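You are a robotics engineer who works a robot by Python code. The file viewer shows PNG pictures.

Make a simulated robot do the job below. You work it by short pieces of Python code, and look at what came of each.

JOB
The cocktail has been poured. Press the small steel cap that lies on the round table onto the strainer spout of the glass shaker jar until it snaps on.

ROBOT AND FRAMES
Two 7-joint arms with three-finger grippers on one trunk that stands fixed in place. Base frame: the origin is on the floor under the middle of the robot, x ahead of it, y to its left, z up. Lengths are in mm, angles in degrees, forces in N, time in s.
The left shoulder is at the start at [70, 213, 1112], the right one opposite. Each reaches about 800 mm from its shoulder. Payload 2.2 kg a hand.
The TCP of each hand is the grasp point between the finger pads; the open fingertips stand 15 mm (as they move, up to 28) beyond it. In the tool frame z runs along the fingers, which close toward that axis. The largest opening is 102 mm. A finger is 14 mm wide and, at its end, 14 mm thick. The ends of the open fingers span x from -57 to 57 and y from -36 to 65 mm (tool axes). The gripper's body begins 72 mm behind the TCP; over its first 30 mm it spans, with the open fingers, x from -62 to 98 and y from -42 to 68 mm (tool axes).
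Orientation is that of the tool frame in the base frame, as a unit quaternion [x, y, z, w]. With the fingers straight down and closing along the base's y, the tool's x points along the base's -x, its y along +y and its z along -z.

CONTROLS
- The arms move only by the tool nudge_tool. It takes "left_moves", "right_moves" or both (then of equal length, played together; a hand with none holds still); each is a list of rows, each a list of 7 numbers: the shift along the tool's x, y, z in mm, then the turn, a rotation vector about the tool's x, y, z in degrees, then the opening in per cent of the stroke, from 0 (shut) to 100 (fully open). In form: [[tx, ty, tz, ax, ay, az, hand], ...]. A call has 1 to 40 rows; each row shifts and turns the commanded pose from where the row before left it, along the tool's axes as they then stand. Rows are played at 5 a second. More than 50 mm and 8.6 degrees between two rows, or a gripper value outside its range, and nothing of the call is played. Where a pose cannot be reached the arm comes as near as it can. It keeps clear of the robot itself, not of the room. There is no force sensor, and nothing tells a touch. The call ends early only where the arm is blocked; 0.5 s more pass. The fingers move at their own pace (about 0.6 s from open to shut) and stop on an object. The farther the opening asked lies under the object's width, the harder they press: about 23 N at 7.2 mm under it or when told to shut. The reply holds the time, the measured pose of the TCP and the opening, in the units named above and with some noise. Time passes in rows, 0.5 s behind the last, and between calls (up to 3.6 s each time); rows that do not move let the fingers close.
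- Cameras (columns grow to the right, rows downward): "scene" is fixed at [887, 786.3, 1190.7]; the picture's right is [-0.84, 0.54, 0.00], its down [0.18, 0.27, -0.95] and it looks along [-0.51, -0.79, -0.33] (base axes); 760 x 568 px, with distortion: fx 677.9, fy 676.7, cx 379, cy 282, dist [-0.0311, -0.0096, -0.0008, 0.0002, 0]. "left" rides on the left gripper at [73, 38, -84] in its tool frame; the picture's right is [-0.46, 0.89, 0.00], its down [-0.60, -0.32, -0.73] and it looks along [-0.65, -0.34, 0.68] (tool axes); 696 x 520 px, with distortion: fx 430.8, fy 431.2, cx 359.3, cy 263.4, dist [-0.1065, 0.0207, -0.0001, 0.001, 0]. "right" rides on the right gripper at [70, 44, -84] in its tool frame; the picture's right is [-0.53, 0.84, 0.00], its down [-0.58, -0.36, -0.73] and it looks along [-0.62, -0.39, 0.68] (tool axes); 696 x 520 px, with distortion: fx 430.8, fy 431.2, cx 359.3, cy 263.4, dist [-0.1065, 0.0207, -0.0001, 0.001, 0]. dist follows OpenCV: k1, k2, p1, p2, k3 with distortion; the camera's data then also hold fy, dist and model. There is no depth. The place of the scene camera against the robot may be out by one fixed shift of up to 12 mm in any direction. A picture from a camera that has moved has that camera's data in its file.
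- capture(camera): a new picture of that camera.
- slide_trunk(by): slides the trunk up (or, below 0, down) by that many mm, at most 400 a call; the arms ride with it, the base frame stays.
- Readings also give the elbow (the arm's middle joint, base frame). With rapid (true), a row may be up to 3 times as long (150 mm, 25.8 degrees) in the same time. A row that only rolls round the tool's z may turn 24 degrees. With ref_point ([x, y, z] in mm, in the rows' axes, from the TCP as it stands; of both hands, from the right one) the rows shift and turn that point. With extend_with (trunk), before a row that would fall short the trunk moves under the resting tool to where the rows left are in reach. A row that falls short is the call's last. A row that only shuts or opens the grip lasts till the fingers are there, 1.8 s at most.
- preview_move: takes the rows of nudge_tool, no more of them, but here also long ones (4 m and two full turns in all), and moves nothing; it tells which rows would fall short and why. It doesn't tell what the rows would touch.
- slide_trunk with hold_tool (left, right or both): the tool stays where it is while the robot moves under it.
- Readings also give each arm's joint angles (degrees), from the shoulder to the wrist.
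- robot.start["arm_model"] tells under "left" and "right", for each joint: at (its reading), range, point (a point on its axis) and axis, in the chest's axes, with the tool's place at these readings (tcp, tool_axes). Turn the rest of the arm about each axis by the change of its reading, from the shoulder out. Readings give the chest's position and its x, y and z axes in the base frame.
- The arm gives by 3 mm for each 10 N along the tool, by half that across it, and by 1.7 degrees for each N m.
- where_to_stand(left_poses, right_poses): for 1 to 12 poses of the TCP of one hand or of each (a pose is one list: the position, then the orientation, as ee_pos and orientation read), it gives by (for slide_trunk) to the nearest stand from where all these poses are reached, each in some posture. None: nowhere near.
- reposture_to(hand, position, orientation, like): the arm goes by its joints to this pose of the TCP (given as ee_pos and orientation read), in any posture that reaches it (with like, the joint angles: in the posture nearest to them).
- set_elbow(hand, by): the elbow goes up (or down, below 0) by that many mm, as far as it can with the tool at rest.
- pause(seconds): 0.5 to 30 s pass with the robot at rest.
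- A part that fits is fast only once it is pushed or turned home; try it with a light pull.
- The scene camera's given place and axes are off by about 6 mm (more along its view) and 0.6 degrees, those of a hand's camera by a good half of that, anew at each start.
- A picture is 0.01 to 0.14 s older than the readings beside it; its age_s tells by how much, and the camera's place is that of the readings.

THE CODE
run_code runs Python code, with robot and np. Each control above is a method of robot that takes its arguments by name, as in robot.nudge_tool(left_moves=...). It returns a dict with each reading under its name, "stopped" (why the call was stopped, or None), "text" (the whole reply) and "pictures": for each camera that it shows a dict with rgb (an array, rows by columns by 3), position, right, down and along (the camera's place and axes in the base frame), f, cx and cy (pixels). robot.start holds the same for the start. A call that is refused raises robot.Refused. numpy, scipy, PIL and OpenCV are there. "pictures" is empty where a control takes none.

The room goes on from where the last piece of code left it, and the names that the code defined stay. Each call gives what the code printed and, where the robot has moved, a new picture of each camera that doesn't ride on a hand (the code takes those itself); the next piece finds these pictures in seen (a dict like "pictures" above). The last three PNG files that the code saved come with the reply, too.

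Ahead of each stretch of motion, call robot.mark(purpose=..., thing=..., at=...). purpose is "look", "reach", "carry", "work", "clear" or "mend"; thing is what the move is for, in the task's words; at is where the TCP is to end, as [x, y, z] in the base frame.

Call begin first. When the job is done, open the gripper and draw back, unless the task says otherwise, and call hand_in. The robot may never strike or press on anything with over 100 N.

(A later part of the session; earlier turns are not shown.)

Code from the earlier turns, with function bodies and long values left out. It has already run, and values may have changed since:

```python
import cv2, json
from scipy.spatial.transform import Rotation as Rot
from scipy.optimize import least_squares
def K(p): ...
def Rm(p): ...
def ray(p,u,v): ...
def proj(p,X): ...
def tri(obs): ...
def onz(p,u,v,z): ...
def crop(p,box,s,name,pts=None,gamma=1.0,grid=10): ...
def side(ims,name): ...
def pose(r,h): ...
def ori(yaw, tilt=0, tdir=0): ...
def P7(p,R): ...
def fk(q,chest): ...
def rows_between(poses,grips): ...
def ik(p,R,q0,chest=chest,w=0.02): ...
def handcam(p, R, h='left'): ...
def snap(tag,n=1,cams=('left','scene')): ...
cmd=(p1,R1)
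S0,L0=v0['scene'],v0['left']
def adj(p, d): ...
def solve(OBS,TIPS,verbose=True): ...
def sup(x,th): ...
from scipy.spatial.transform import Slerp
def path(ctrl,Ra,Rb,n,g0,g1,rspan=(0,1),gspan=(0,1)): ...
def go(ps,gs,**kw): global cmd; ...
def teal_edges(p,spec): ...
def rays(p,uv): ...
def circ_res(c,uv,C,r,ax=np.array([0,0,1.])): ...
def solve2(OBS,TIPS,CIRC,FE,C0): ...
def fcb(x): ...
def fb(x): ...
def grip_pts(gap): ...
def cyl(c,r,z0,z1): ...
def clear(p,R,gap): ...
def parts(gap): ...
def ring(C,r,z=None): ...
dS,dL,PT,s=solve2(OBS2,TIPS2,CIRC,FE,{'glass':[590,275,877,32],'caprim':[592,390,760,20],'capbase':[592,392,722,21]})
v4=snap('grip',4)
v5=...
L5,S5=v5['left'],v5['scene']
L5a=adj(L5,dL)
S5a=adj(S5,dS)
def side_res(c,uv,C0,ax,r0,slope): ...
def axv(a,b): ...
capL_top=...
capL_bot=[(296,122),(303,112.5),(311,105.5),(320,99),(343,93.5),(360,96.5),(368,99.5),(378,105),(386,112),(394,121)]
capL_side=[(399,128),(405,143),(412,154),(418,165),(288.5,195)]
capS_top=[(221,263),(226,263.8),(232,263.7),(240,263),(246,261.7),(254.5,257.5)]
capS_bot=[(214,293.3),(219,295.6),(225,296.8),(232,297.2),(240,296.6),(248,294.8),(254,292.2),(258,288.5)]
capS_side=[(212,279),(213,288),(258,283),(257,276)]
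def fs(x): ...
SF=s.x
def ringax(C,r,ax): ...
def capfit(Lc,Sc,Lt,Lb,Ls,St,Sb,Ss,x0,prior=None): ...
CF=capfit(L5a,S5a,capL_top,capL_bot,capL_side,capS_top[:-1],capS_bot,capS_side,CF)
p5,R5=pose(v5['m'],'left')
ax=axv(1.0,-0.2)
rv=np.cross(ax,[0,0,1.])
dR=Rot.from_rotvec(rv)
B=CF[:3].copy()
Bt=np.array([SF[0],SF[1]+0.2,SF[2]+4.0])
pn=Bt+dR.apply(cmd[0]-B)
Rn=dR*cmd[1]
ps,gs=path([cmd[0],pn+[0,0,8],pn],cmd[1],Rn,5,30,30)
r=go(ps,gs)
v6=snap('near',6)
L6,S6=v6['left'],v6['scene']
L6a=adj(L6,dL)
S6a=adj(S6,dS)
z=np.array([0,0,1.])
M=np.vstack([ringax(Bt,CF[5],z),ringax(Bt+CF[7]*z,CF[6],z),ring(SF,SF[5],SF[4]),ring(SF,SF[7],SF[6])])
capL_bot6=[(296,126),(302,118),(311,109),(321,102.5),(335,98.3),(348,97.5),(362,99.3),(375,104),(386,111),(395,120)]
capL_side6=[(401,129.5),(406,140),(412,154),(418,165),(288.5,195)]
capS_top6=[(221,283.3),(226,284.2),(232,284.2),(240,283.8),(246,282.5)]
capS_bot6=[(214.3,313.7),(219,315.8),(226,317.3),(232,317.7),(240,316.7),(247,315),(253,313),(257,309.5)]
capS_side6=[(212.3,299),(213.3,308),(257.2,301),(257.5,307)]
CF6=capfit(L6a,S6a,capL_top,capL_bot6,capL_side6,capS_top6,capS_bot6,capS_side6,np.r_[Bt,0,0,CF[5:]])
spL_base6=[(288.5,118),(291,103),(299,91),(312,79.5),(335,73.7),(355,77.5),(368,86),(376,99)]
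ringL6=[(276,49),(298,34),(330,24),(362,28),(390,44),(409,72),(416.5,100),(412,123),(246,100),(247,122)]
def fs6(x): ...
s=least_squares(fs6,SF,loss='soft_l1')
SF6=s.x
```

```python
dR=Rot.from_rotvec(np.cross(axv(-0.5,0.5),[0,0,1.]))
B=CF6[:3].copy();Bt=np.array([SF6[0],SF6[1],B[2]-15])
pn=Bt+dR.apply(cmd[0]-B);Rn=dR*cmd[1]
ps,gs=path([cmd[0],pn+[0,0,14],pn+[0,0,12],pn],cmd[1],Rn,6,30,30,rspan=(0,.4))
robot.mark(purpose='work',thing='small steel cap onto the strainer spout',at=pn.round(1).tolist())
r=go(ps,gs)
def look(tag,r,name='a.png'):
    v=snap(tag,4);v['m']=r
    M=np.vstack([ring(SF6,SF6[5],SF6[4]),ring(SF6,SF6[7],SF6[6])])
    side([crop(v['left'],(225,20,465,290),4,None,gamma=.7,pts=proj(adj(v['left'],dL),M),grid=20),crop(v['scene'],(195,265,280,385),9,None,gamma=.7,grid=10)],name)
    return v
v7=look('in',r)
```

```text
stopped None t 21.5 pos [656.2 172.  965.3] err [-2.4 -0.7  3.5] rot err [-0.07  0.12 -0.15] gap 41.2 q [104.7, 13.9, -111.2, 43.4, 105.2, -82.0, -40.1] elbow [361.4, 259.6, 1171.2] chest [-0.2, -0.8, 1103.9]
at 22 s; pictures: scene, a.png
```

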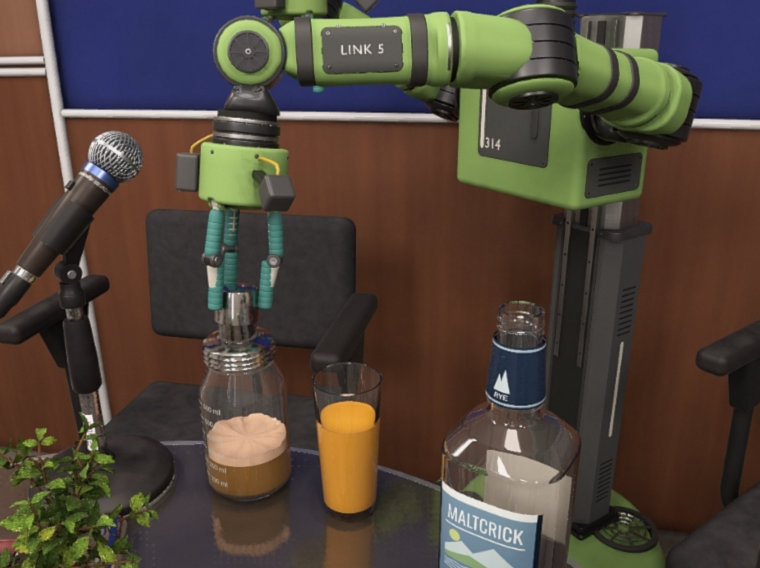

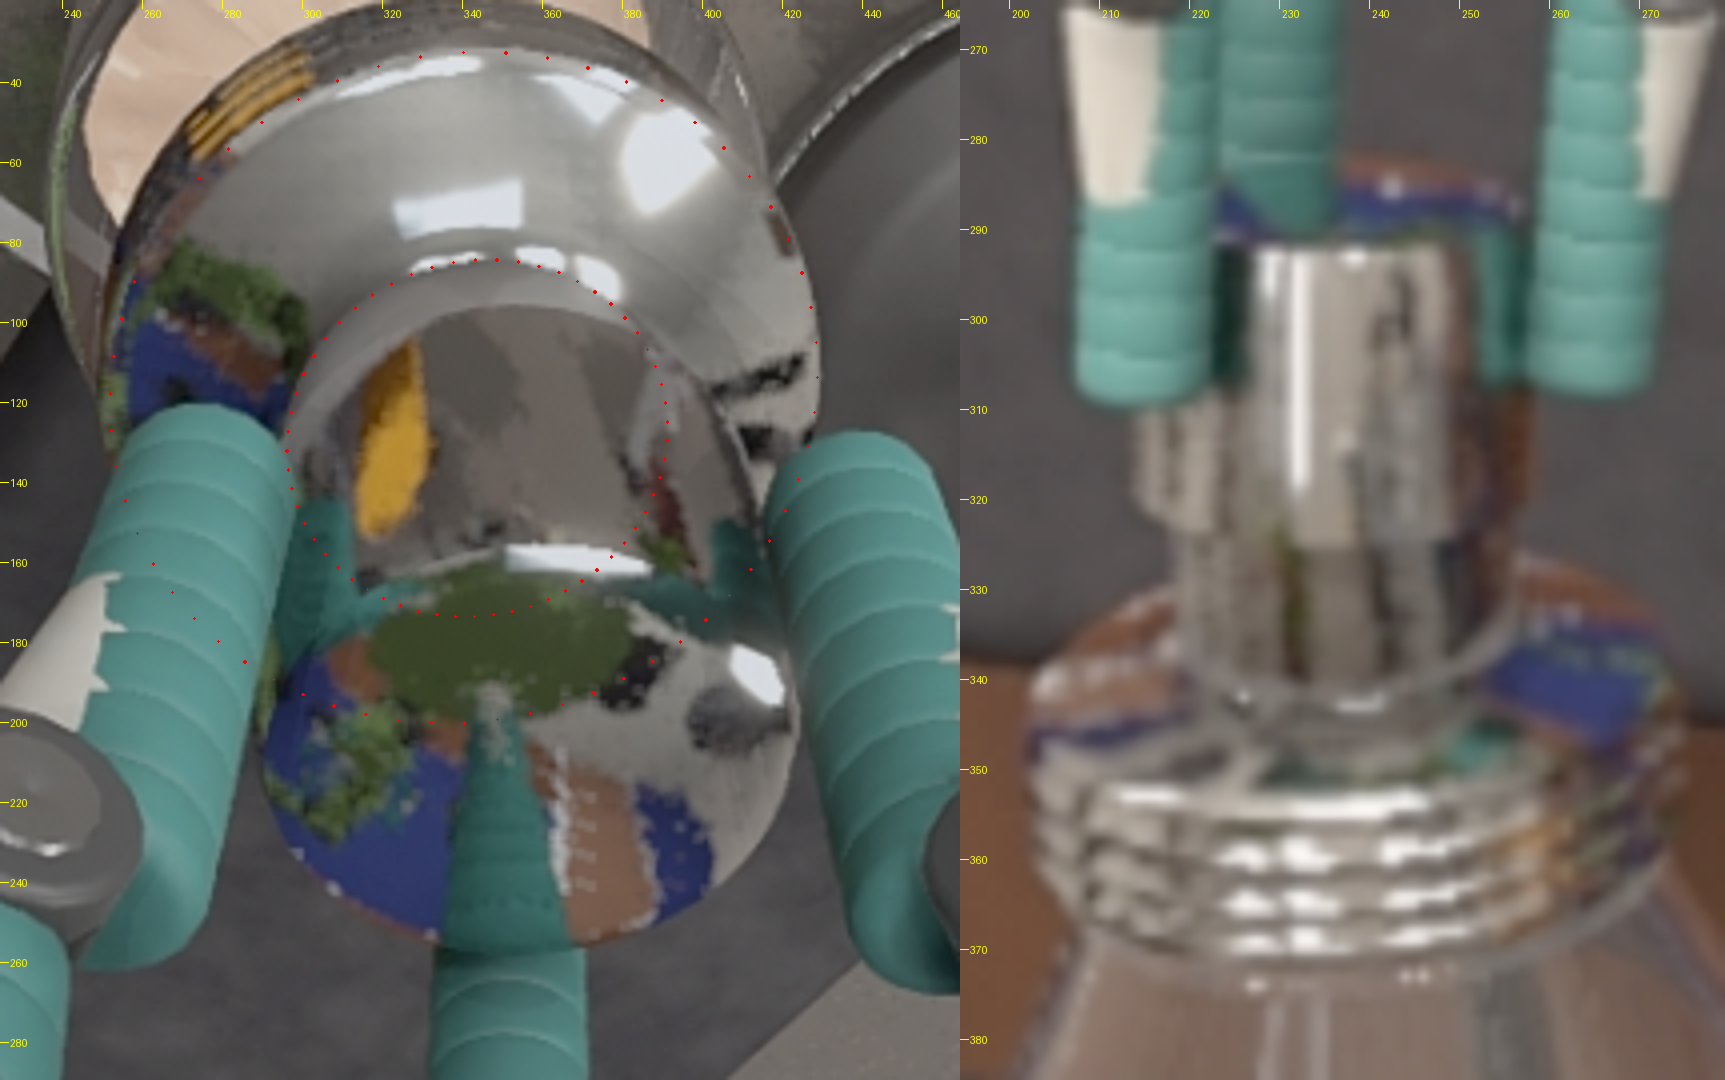

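```python
L7,S7=v7['left'],v7['scene'];L7a=adj(L7,dL);S7a=adj(S7,dS)
crop(L7,(275,75,440,270),6,'b.png',gamma=.7)
crop(S7,(200,272,275,352),14,'c.png',gamma=.6,grid=5)
print(r['text'])
```

```text
t: 21.5
left_ee_pos: [656.2, 172.0, 965.3]
left_orientation: [0.551, 0.83, 0.07, 0.051]
left_finger_gap: 41.2
left_joint angles: [104.7, 13.9, -111.2, 43.4, 105.2, -82.0, -40.1]
left_elbow: [361.4, 259.6, 1171.2]
right_ee_pos: [474.4, -42.0, 1142.0]
right_orientation: [0.001, 1.0, 0.001, 0.001]
right_finger_gap: 99.5
right_joint angles: [115.8, 13.5, -79.8, 70.8, -70.1, 112.5, -116.4]
right_elbow: [337.8, -257.4, 1241.0]
left joints allow a turn about the tool's z of: [130.0, -210.0]
trunk travel left (down, up): [-644.0, 296.0]
chest position: [-0.2, -0.8, 1103.9]
chest axes: [[1.0, 0.0, 0.001], [0.0, 1.0, 0.0002], [-0.001, -0.0002, 1.0]]
at 22 s; pictures: b.png, c.png
```

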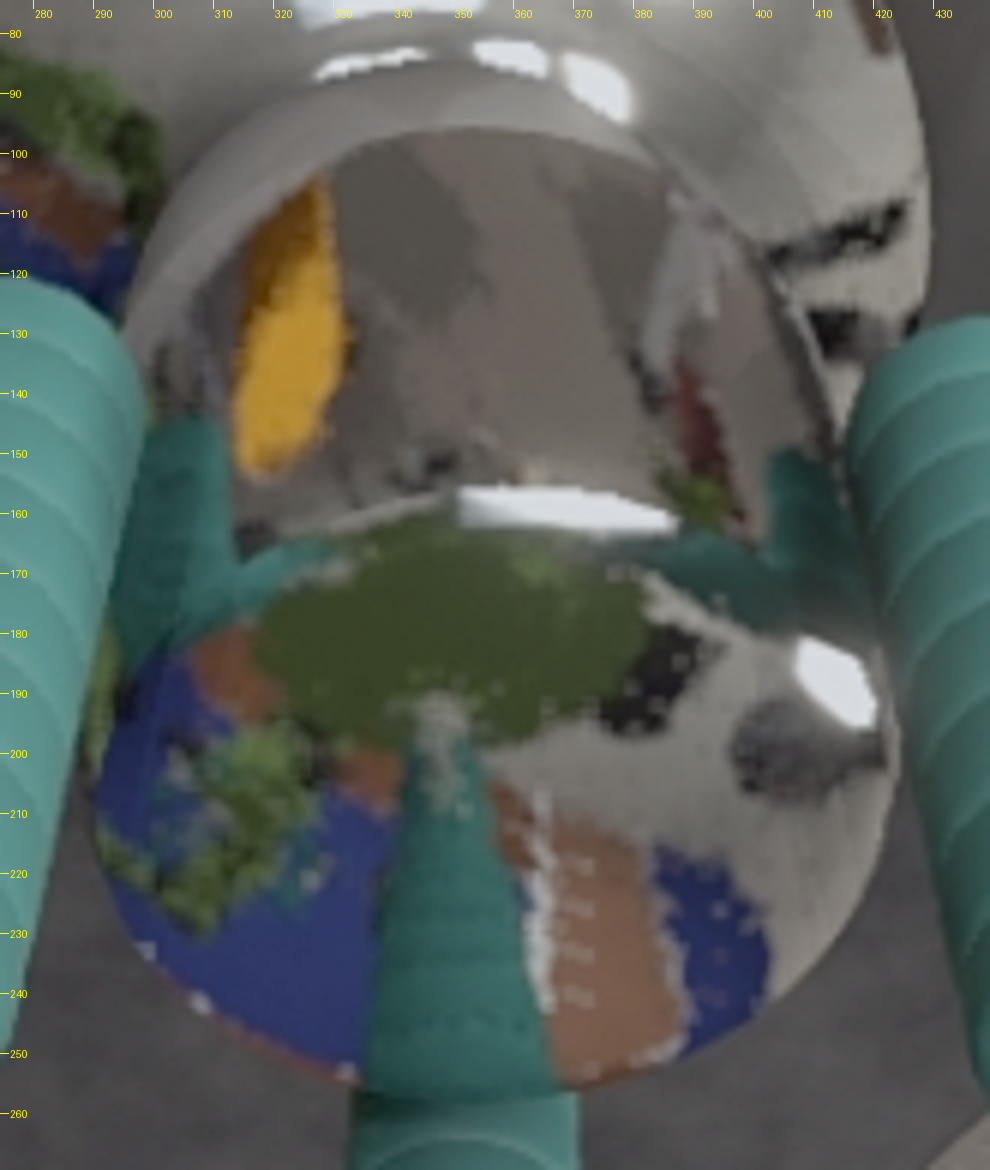

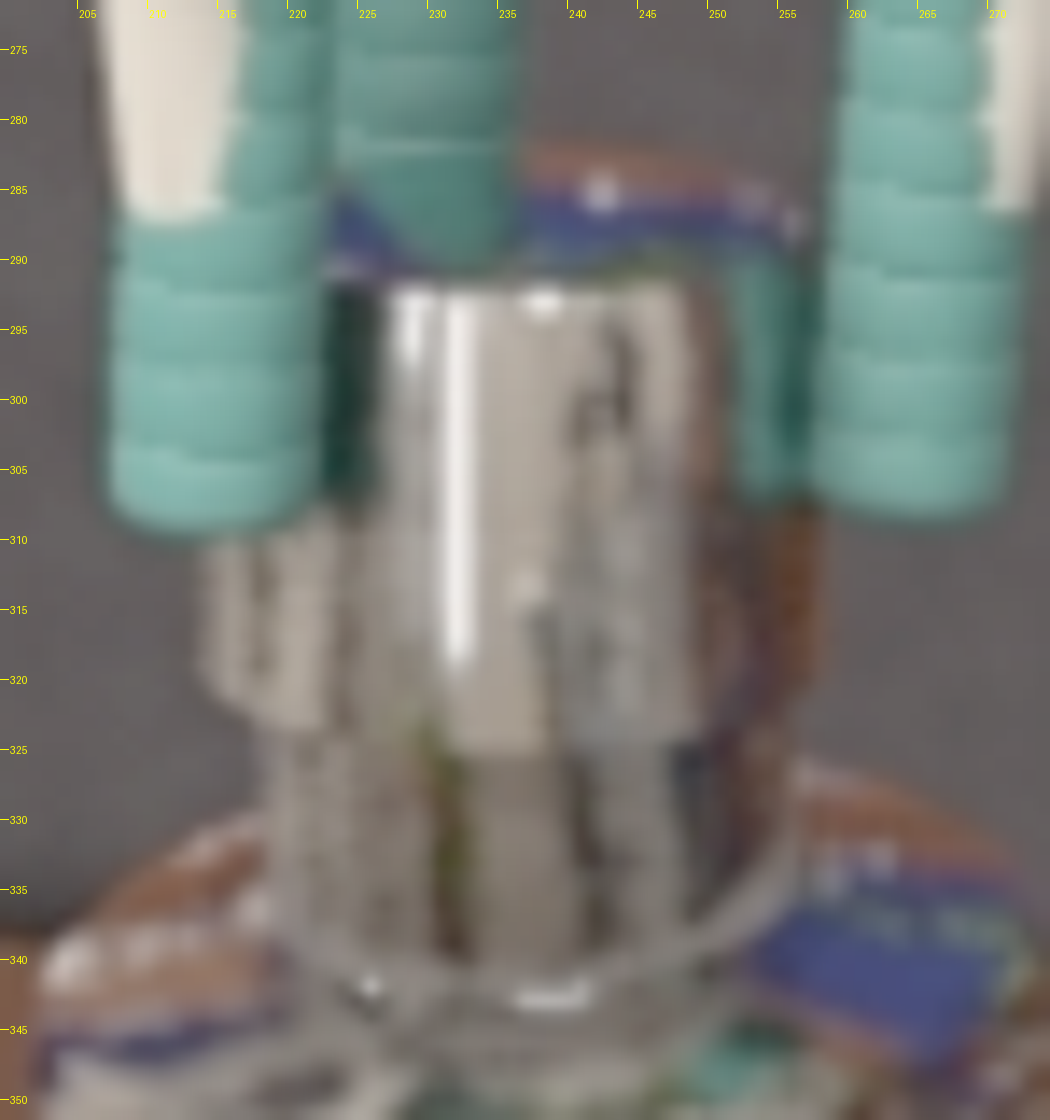

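```python
Lt=[(315,167),(330,160.5),(348,156.3),(364,155.5),(378,158),(387,161),(290.5,214),(298,232),(308,243),(331,254.5),(368,255.5),(388,251),(404,240),(417,226),(424,200)]
Lb=[(300,130),(306,120),(315,110),(327,101.5),(340,97),(355,95.5),(369,97),(382,102),(394,110),(403,121)]
Ls=[(409,133),(414,148),(287.5,196)]
St=[(224,290.3),(229,291.5),(236,291.8),(243,291.8),(248,291.3)]
Sb=[(214,320.3),(218,322.7),(223,324),(232,325.3),(238,325.5),(248,324),(255,322.3),(258,319.5)]
Ss=[(213.7,312),(213.5,318),(258.5,311),(258.2,318)]
CF7=capfit(L7a,S7a,Lt,Lb,Ls,St,Sb,Ss,np.r_[662,175,920,-5,-3,21.2,19.75,33.3],prior=[21.2,19.75,33.3])
p7,R7=pose(v7['m'],'left')
a7=axv(*CF7[3:5]);print('tool up',-R7.apply([0,0,1]),'cap axis',a7,'angle to vertical',np.degrees(np.arccos(a7[2])),'to tool',np.degrees(np.arccos(a7@-R7.apply([0,0,1]))))
print('cap bottom in tool',R7.inv().apply(CF7[:3]-p7),'offset',CF7[:3]-SF6[:3])
M=np.vstack([ringax(CF7[:3],CF7[5],a7),ringax(CF7[:3]+CF7[7]*a7,CF7[6],a7),ring(SF6,SF6[3])])
side([crop(L7,(240,40,450,280),4,None,gamma=.7,pts=proj(L7a,M),grid=0),crop(S7,(195,265,280,373),9,None,gamma=.7,pts=proj(S7a,M),grid=0)],'a.png')
d=np.abs(S7['rgb'].astype(int)-S6['rgb'].astype(int))[350:510,190:300].mean();print('jar change',d)
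```

```text
cap bottom [663.27 176.09 920.31] tilt [-6.88 -3.16] rb rt h [21.2  19.81 33.32] sd [0.22 0.21 0.24 0.52 0.44 0.09 0.11 0.1 ]
[ 0.8 -0.1 -0.3  0.  -0.3 -0.5  0.5  0.1  0.3  0.1 -1.   0.5 -0.3  0.8
  2.3 -2.8 -2.5 -1.5 -0.1  0.3  0.5  0.7  0.3  0.1 -0.7 -0.6  0.4 -0.5
 -0.9  0.1 -0.1  0.2  0.3  0.   0.  -0.1  0.4  0.7 -0.2  1.3  3.2 -0.3
 -0.1  3.6  3.5 -0.   0.6  0.2]
tool up [-0.16179968 -0.05999788  0.98499803] cap axis [-0.11954385 -0.05471988  0.99131983] angle to vertical 7.5546860164573015 to tool 2.4668237818943712
cap bottom in tool [ 1.36766163  0.23073328 45.70209402] offset [ 0.50592428  0.75271494 -5.1324331 ]
jar change 2.0684848484848484
at 22 s; pictures: a.png
```

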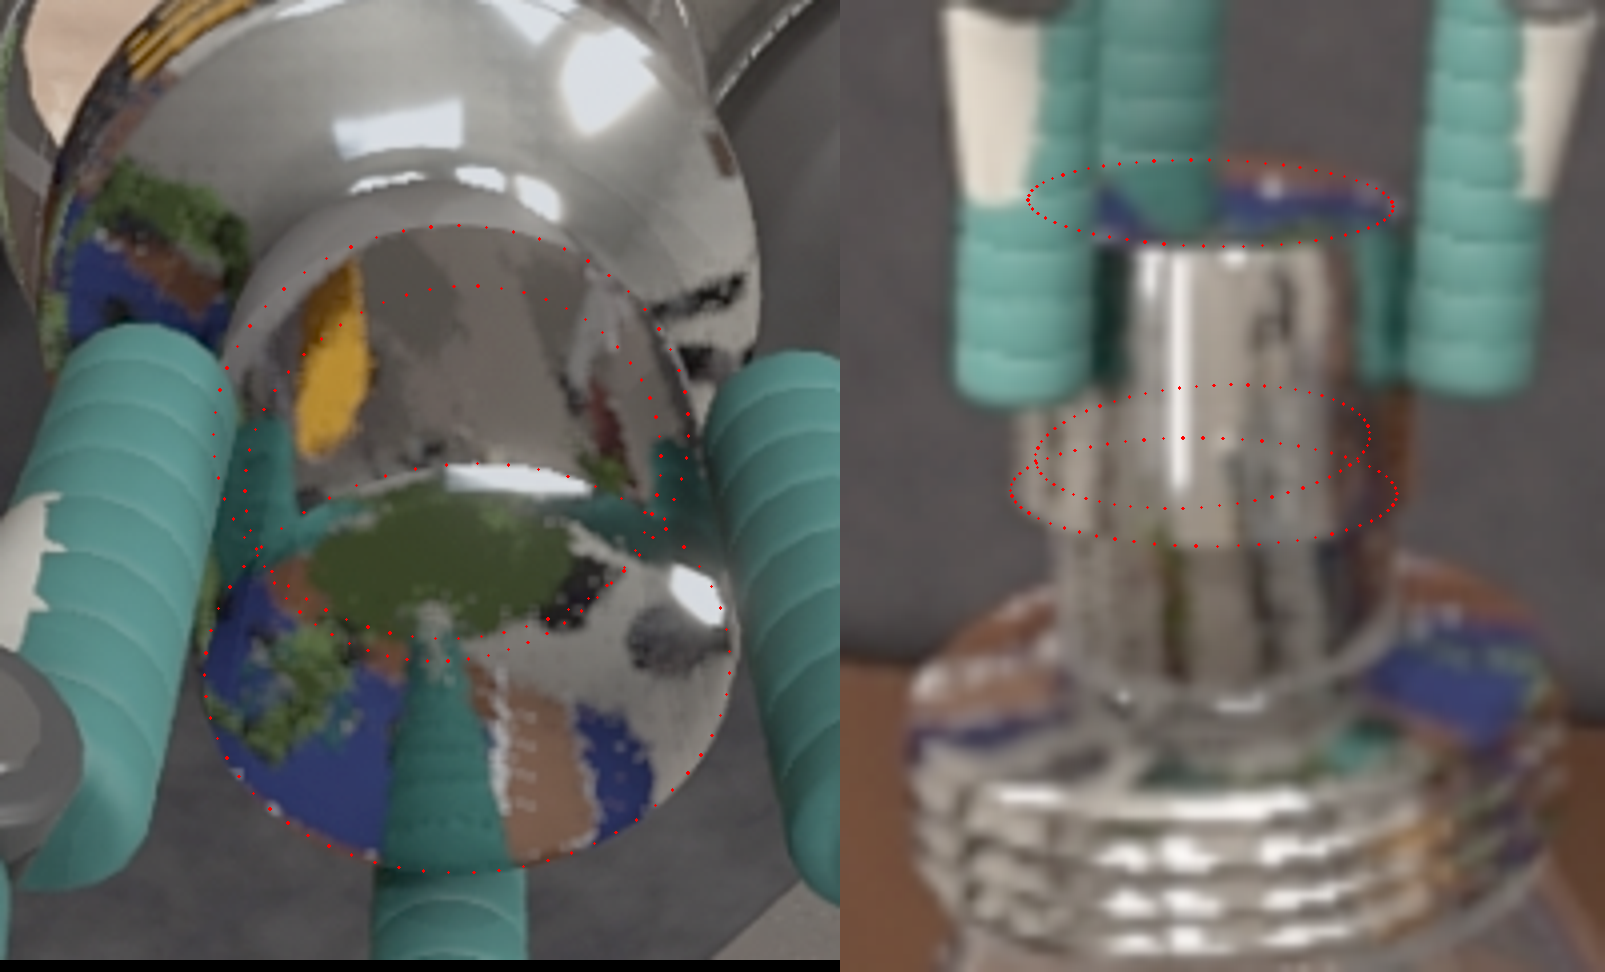

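```python
Bt_tool=R7.inv().apply(CF7[:3]-p7);efree=np.array([-0.2,-0.4,0.0])
def upright(R,t,td):
    u=-R.apply([0,0,1]);a=np.radians(td);w=np.array([np.sin(np.radians(t))*np.cos(a),np.sin(np.radians(t))*np.sin(a),np.cos(np.radians(t))])
    c=np.cross(u,w);return Rot.from_rotvec(c/np.linalg.norm(c)*np.arccos(u@w))*R
def tcp_for(R,zb): return np.array([SF6[0],SF6[1],zb])-R.apply(Bt_tool)-efree
for t in (2,2.5,3,3.5,4,4.5,5,6):
    R=upright(cmd[1],t,180)
    pp=[cmd,(tcp_for(R,920.3),R),(tcp_for(R,902),R),(tcp_for(R,890),R)]
    w=pp[1][0]-213.5*R.apply([0,0,1])
    print(t,'wrist',w.round(1),np.linalg.norm(w[:2]-[70,212.5]).round(1),robot.preview_move(left_moves=rows_between(pp,[30]*3))['text'])
```

```text
2 wrist [ 654.2  174.4 1179.4] 585.5 every row is in reach
2.5 wrist [ 652.   174.4 1179.3] 583.2 every row is in reach
3 wrist [ 649.7  174.4 1179.2] 581.0 every row is in reach
3.5 wrist [ 647.5  174.4 1179. ] 578.7 every row is in reach
4 wrist [ 645.2  174.4 1178.9] 576.5 every row is in reach
4.5 wrist [ 642.9  174.4 1178.7] 574.2 every row is in reach
5 wrist [ 640.7  174.4 1178.5] 572.0 every row is in reach
6 wrist [ 636.2  174.4 1178.1] 567.5 every row is in reach
at 22 s; pictures: scene
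```

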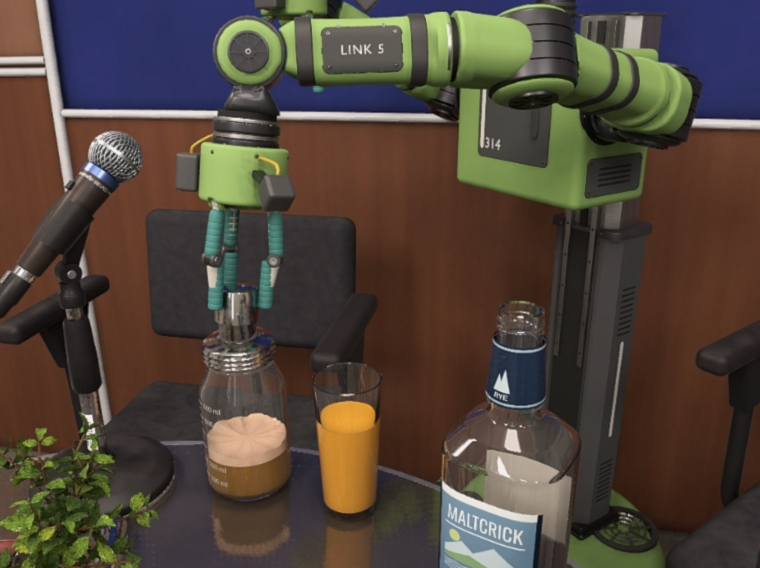

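```python
Ru=upright(cmd[1],4.4,182)
sl=Slerp([0,1],Rot.concatenate([cmd[1],Ru]))
b0=cmd[0]+efree+cmd[1].apply(Bt_tool);b1=np.array([SF6[0],SF6[1],920.3]);print(b0,b1)
ps=[cmd]
for u,w,dz in [(.1,.6,0),(.3,1,0),(.55,1,0),(.8,1,0),(.95,1,0),(1,1,1),(1,1,3),(1,1,5.5),(1,1,7.3),(1,1,8)]:
    R=sl(u);b=b0+(b1-b0)*w-[0,0,dz];ps.append((b-R.apply(Bt_tool)-efree,R))
robot.mark(purpose='mend',thing='small steel cap, cocked on the strainer spout',at=ps[-1][0].round(1).tolist())
r=go(ps,[30]*(len(ps)-1))
v8=look('level',r)
```

```text
[665.56718733 176.45572285 916.83399879] [662.76795254 175.33839245 920.3       ]
stopped None t 23.9 pos [659.4 173.7 958.7] err [-0.4 -0.6  0.8] rot err [-0.02  0.04 -0.02] gap 41.2 q [100.5, 7.6, -108.3, 25.5, 108.2, -88.2, -50.5] elbow [369.9, 227.3, 1150.3] chest [-0.5, -0.5, 1103.9]
at 24 s; pictures: scene, a.png
```

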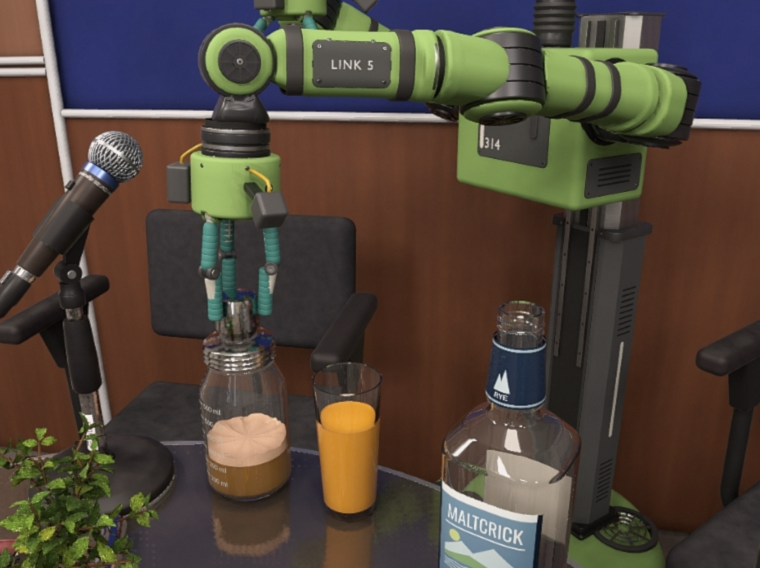

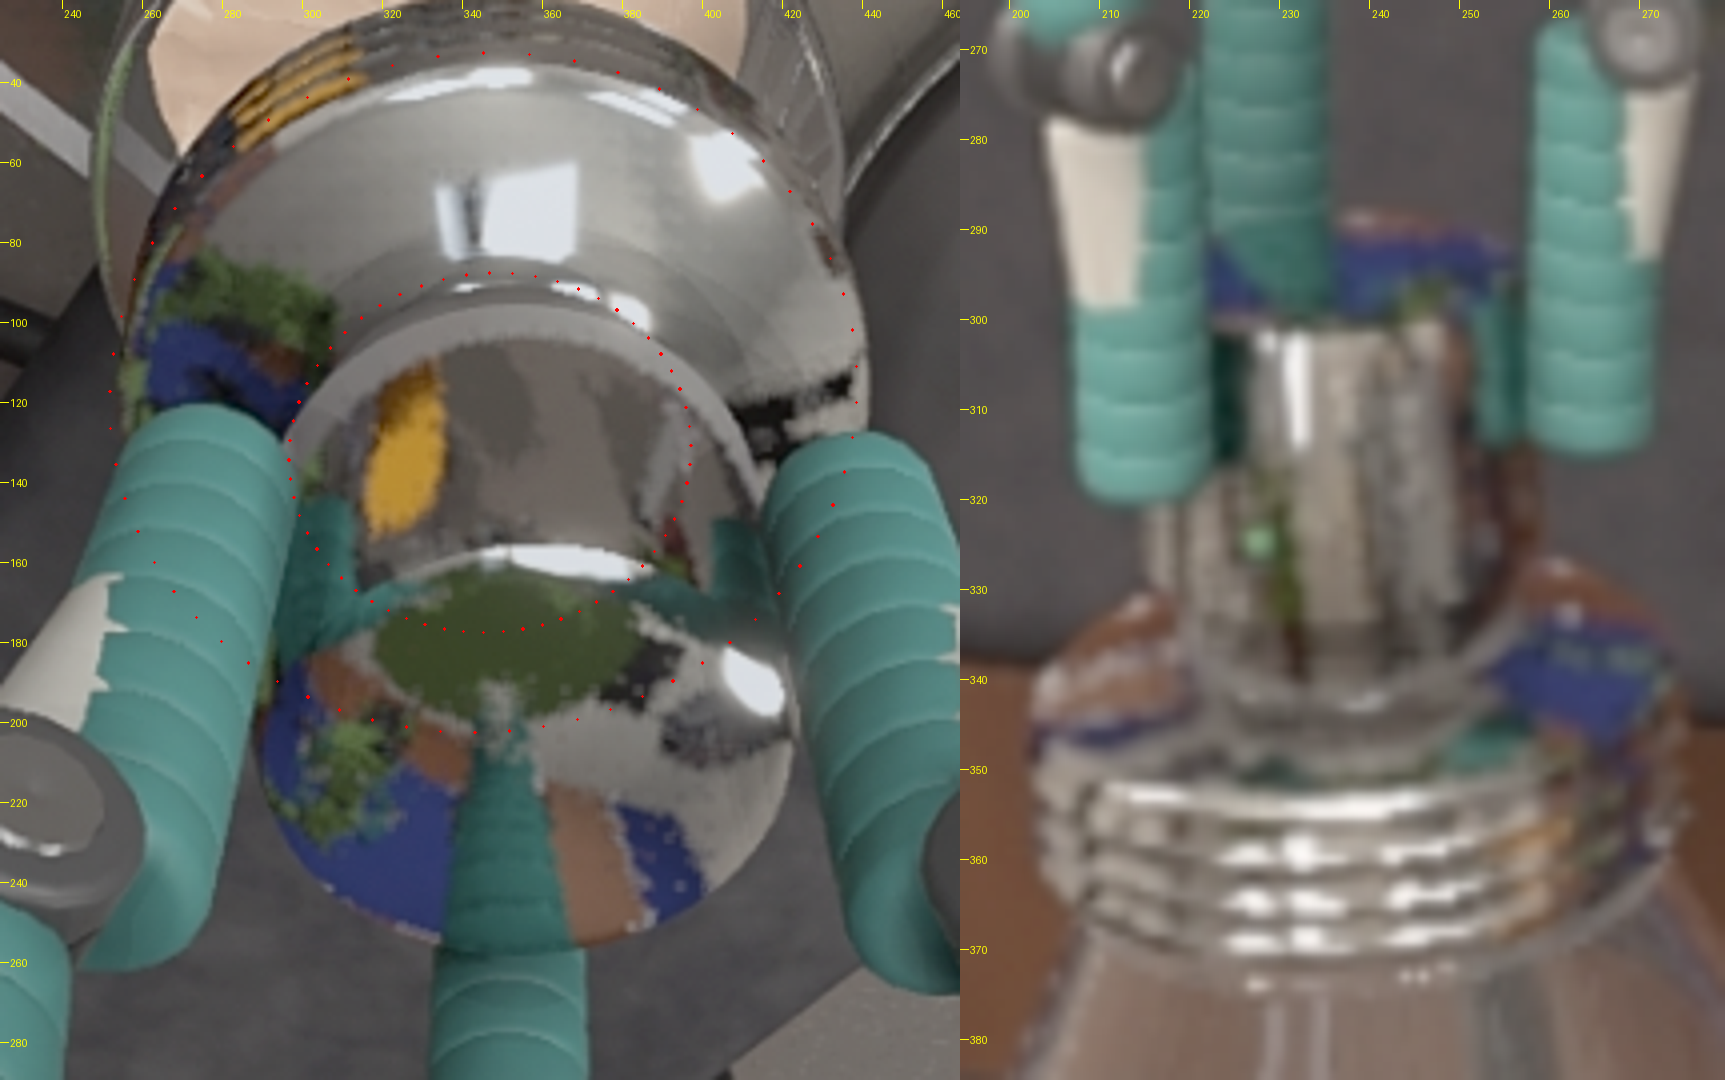

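```python
L8,S8=v8['left'],v8['scene'];L8a=adj(L8,dL);S8a=adj(S8,dS)
def shift(a,b,box):
    g=lambda p:cv2.cvtColor(p['rgb'][box[1]:box[3],box[0]:box[2]],cv2.COLOR_RGB2GRAY).astype(np.float32)
    W=np.eye(2,3,dtype=np.float32);cc,W=cv2.findTransformECC(g(a),g(b),W,cv2.MOTION_TRANSLATION,(3,200,1e-6));return W[:,2].round(2)
for nm,box in {'lid':(200,350,278,378),'jar':(200,400,295,500),'glass':(310,420,385,515),'bottle':(436,490,560,566)}.items():print(nm,shift(S0,S7,box),shift(S0,S8,box))
crop(L8,(275,75,440,270),6,'b.png',gamma=.7)
crop(S8,(200,280,275,356),14,'c.png',gamma=.6,grid=5)
```

```text
lid [-0.34  0.44] [-0.14  0.42]
jar [-0.17  0.44] [-0.08  0.41]
glass [ 0.01 -0.01] [ 0.03 -0.01]
bottle [ 0. -0.] [ 0. -0.]
at 24 s; pictures: b.png, c.png
```

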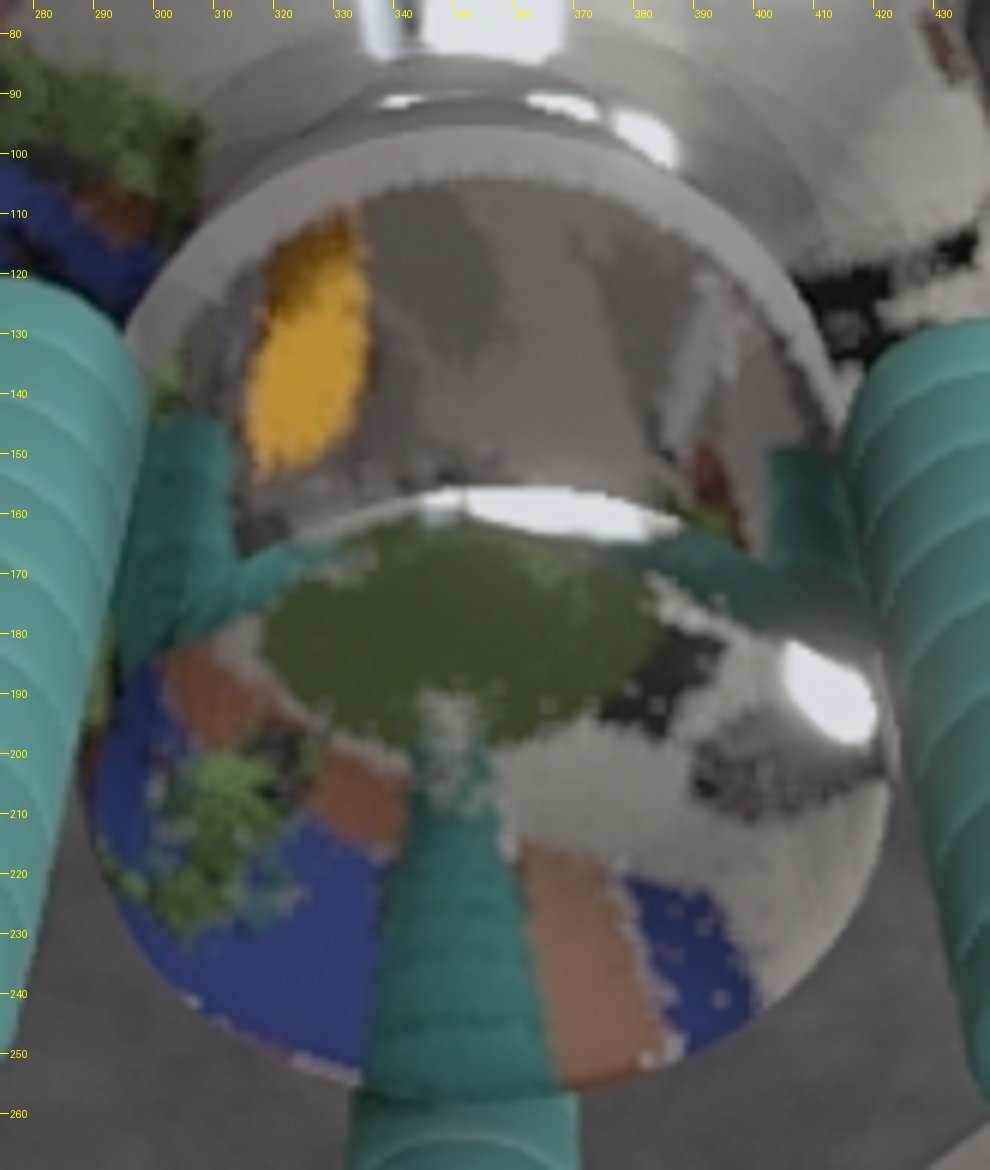

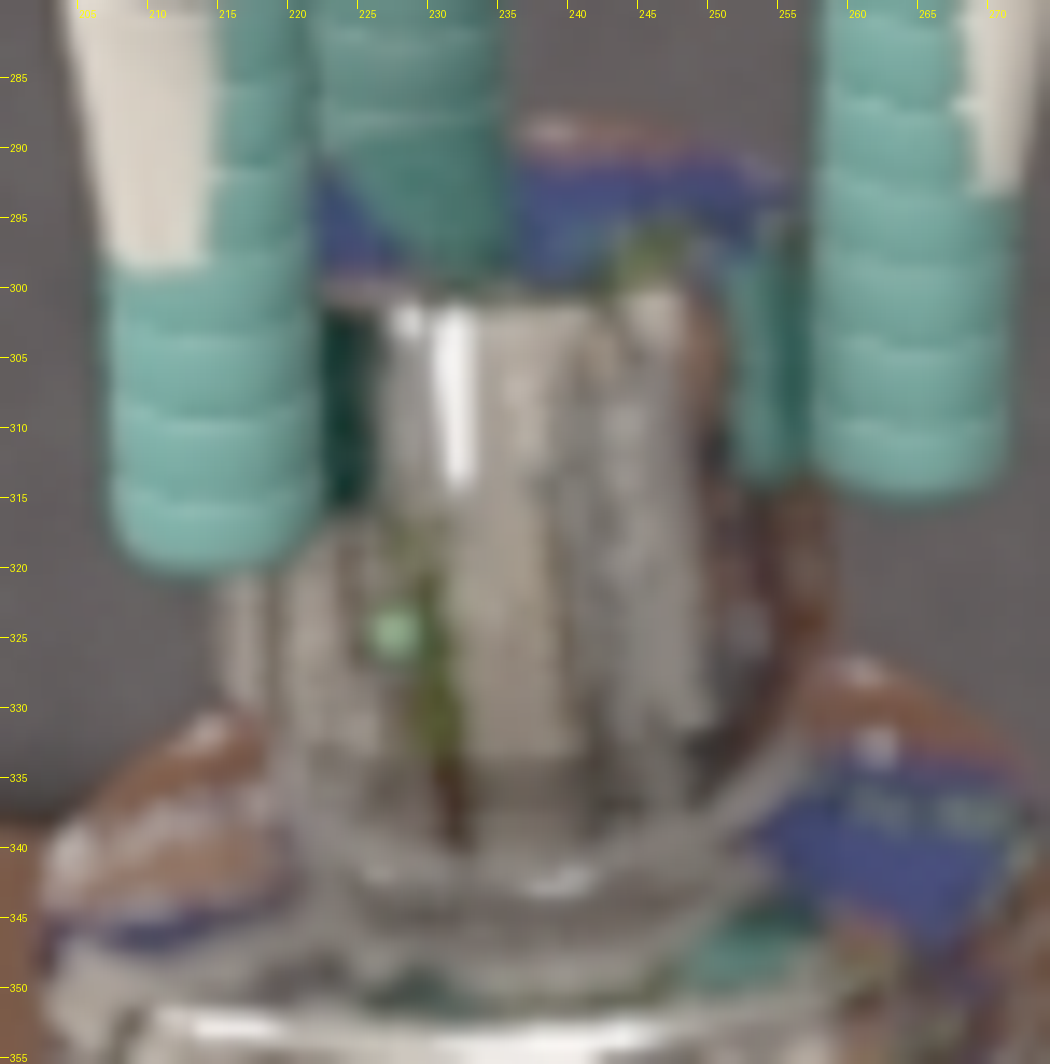

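```python
Lb8=[(296,128),(303,116),(314,106),(327,99.5),(340,96.5),(355,95.5),(369,97),(382,102),(394,110),(404,120)]
St=[(224,301),(229,301.3),(236,301.3),(243,300.8),(247,300)]
Sb=[(222,333.2),(228,333.7),(235,333.8),(240,333.5),(249,331.5)]
Ss=[(214.8,323),(215,328),(258.8,317),(259,324)]
CF8=capfit(L8a,S8a,Lt,Lb8,Ls,St,Sb,Ss,np.r_[662,175,913,-2,0,21.2,19.75,33.3],prior=[21.2,19.75,33.3])
p8,R8=pose(v8['m'],'left');print('tool up',-R8.apply([0,0,1]),'cap bottom in tool',R8.inv().apply(CF8[:3]-p8))
```

```text
cap bottom [663.44 175.24 912.63] tilt [-0.91 -0.52] rb rt h [21.19 19.79 33.31] sd [0.2  0.24 0.3  0.54 0.44 0.09 0.1  0.1 ]
[ 1.1  0.2 -0.1 -0.  -0.6 -0.9  0.2 -0.4 -0.1 -0.1 -0.7  0.9  0.1  0.9
  1.9 -0.4  0.3  0.4  0.  -0.7 -0.8 -0.3 -0.4 -0.2  1.   0.2  0.9 -1.
 -0.7 -0.7  0.   1.3  2.   0.4 -0.2  0.   0.5  1.  -2.8 -2.4  5.6  5.3
 -0.1  0.4  0.1]
tool up [-0.07589126 -0.0023633   0.9971133 ] cap bottom in tool [ 1.11438037  1.04223082 46.24588181]
at 24 s; pictures: none, as the robot has not moved
```

```python
pn=cmd[0]+np.array([0,0,-17.5])
ps,gs=path([cmd[0],pn],cmd[1],cmd[1],7,30,30)
ps+=[ps[-1]];gs+=[30]
robot.mark(purpose='work',thing='press the small steel cap onto the strainer spout',at=(cmd[0]+[0,0,-10]).round(1).tolist())
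r=go(ps,gs)
v9=look('press',r)
for nm,box in {'lid':(200,353,278,378),'jar':(200,400,295,500)}.items():print(nm,shift(S0,v9['scene'],box))
crop(v9['scene'],(200,285,275,361),14,'c.png',gamma=.6,grid=5)
```

```text
stopped None t 25.9 pos [657.7 173.9 944.8] err [-2.1 -0.4  4.4] rot err [-0.06  0.2   0.23] gap 41.2 q [99.3, 8.1, -107.9, 26.5, 107.5, -87.0, -49.8] elbow [370.9, 228.6, 1142.9] chest [-1.5, 0.5, 1104.0]
lid [ 0.69 -0.74]
jar [0.27 0.13]
at 26 s; pictures: scene, a.png, c.png
```

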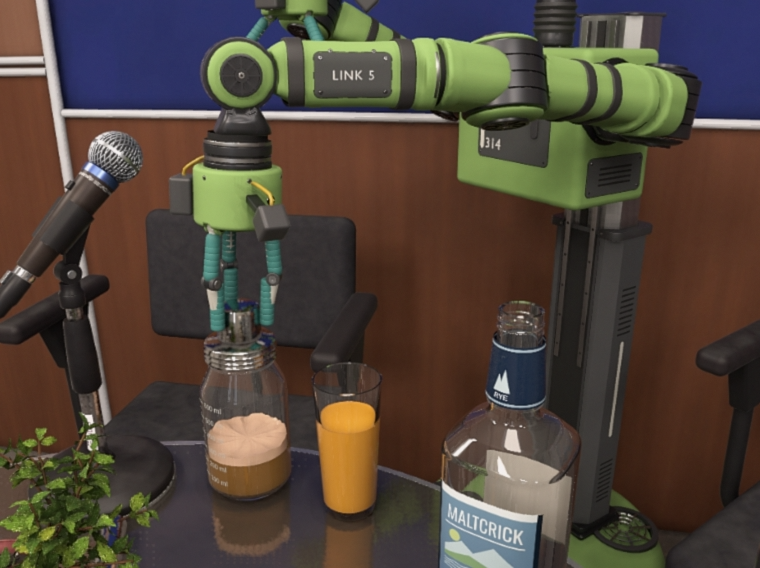

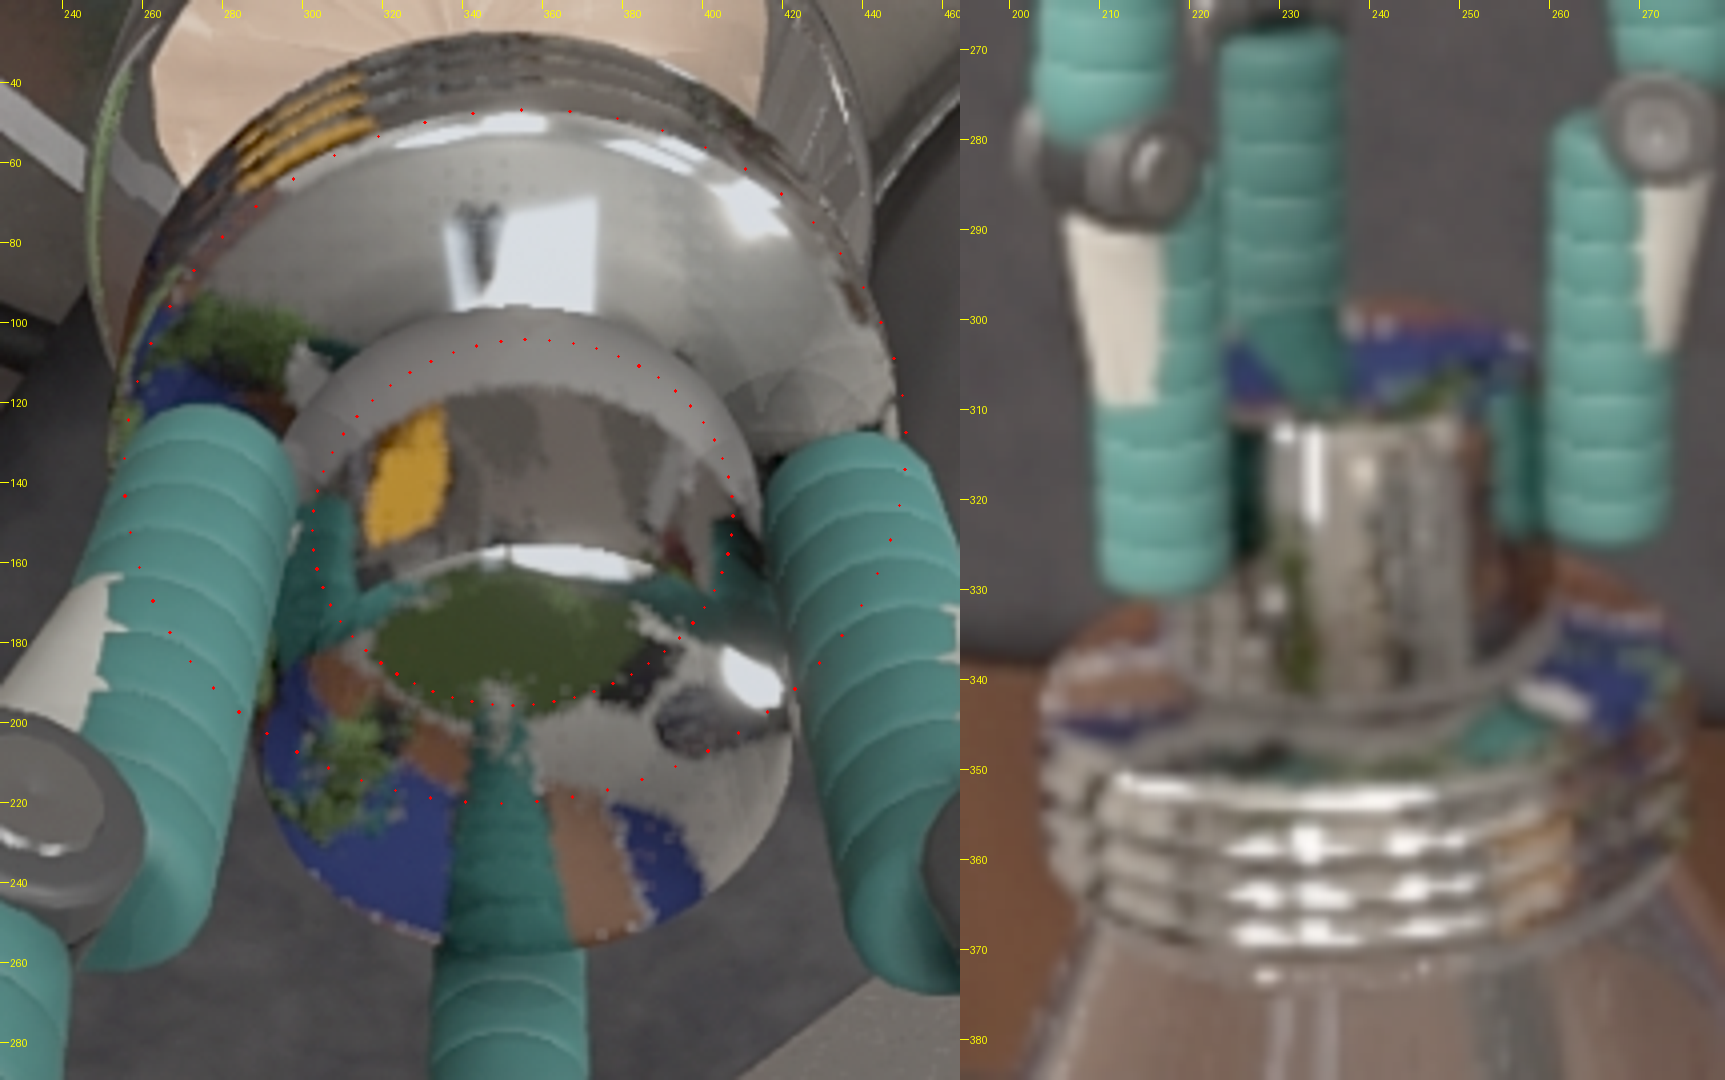

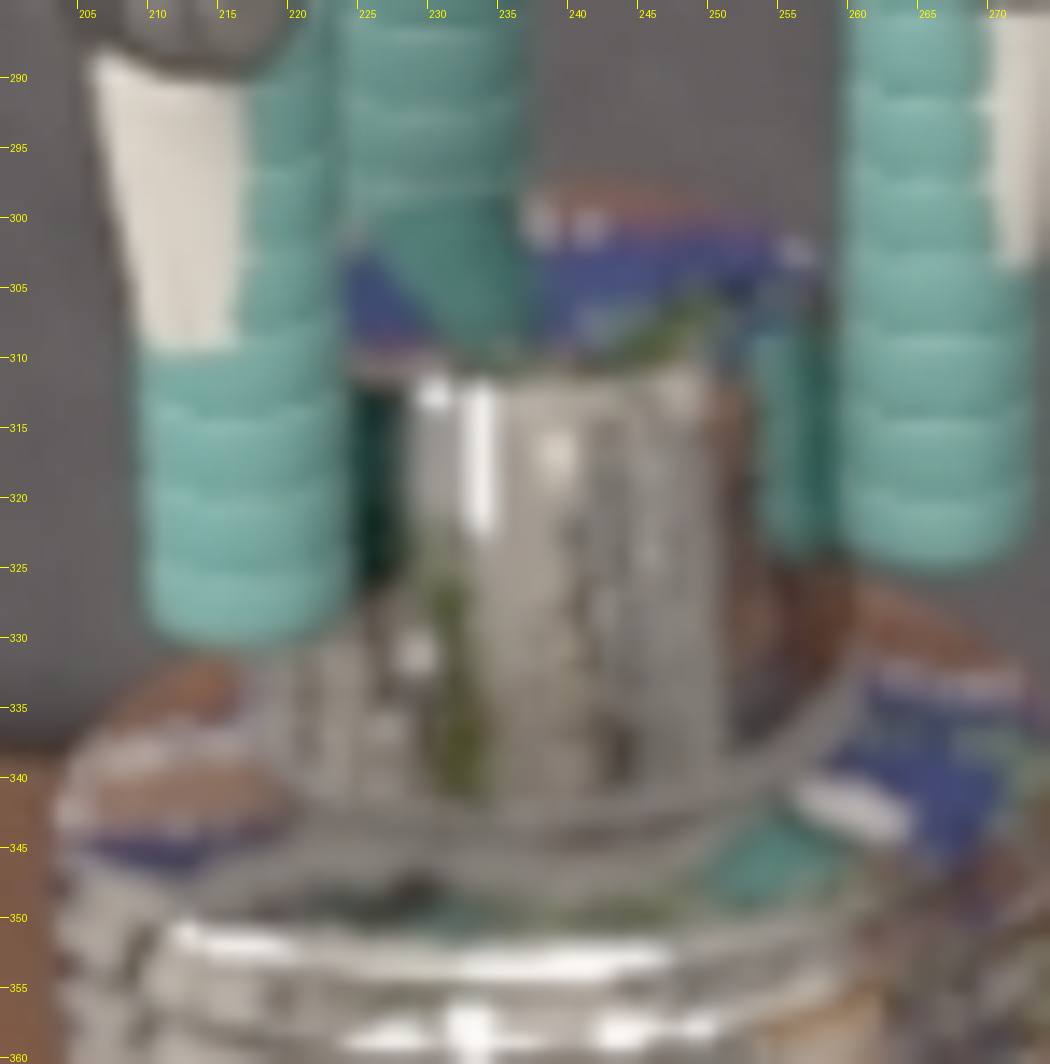

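```python
L9,S9=v9['left'],v9['scene'];L9a=adj(L9,dL);S9a=adj(S9,dS)
crop(L9,(245,20,460,160),7,'b.png',gamma=.8)
St=[(225,311.3),(230,311.6),(237,311.6),(244,311.2),(248,310.3)]
Sb=[(222,342.5),(230,343.7),(238,344),(246,343),(254,340.5)]
Lb9=[(296,128),(303,116),(314,106),(327,99.5),(340,96.5),(355,95.5),(369,97),(382,102),(394,110),(404,120)]
CF9=capfit(L9a,S9a,Lt,Lb9,Ls,St,Sb,[],np.r_[662,175,902,-2,0,21.2,19.75,33.3],prior=[21.2,19.75,33.3])
print('cap top shift v8->v9',shift(S8,S9,(222,285,258,312)) if False else '')
print('camera z',L8['position'],L9['position'],L9['position']-L8['position'])
print(r['text'])
```

```text
cap bottom [661.5  176.17 901.55] tilt [-1.26 -0.48] rb rt h [21.2  19.8  33.32] sd [0.2  0.24 0.28 0.5  0.44 0.09 0.1  0.1 ]
[ 1.1  0.2 -0.1  0.1 -0.4 -0.6  0.2 -0.2  0.1  0.  -0.8  0.7 -0.1  0.7
  1.9  0.2  0.8  0.8  0.3 -0.5 -0.7 -0.3 -0.5 -0.5  0.5 -0.3  0.5 -0.8
 -0.2 -0.7 -0.6  0.3  0.5  0.7 -0.2  0.2  0.3  0.6  0.   0.5  0.2]
cap top shift v8->v9 
camera z [ 660.6  255.1 1042.2] [ 658.4  256.2 1031.2] [ -2.2   1.1 -11. ]
t: 25.9
left_ee_pos: [657.7, 173.9, 944.8]
left_orientation: [0.551, 0.834, 0.021, 0.03]
left_finger_gap: 41.2
left_joint angles: [99.3, 8.1, -107.9, 26.5, 107.5, -87.0, -49.8]
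left_elbow: [370.9, 228.6, 1142.9]
right_ee_pos: [474.0, -42.2, 1142.7]
right_orientation: [0.001, 1.0, 0.001, 0.001]
right_finger_gap: 99.5
right_joint angles: [115.8, 13.6, -79.9, 70.8, -70.1, 112.5, -116.4]
right_elbow: [340.8, -256.9, 1238.2]
left joints allow a turn about the tool's z of: [120.0, -220.0]
trunk travel left (down, up): [-644.0, 296.0]
chest position: [-1.5, 0.5, 1104.0]
chest axes: [[1.0, 0.0, 0.0014], [0.0, 1.0, 0.0004], [-0.0014, -0.0004, 1.0]]
at 26 s; pictures: b.png
```

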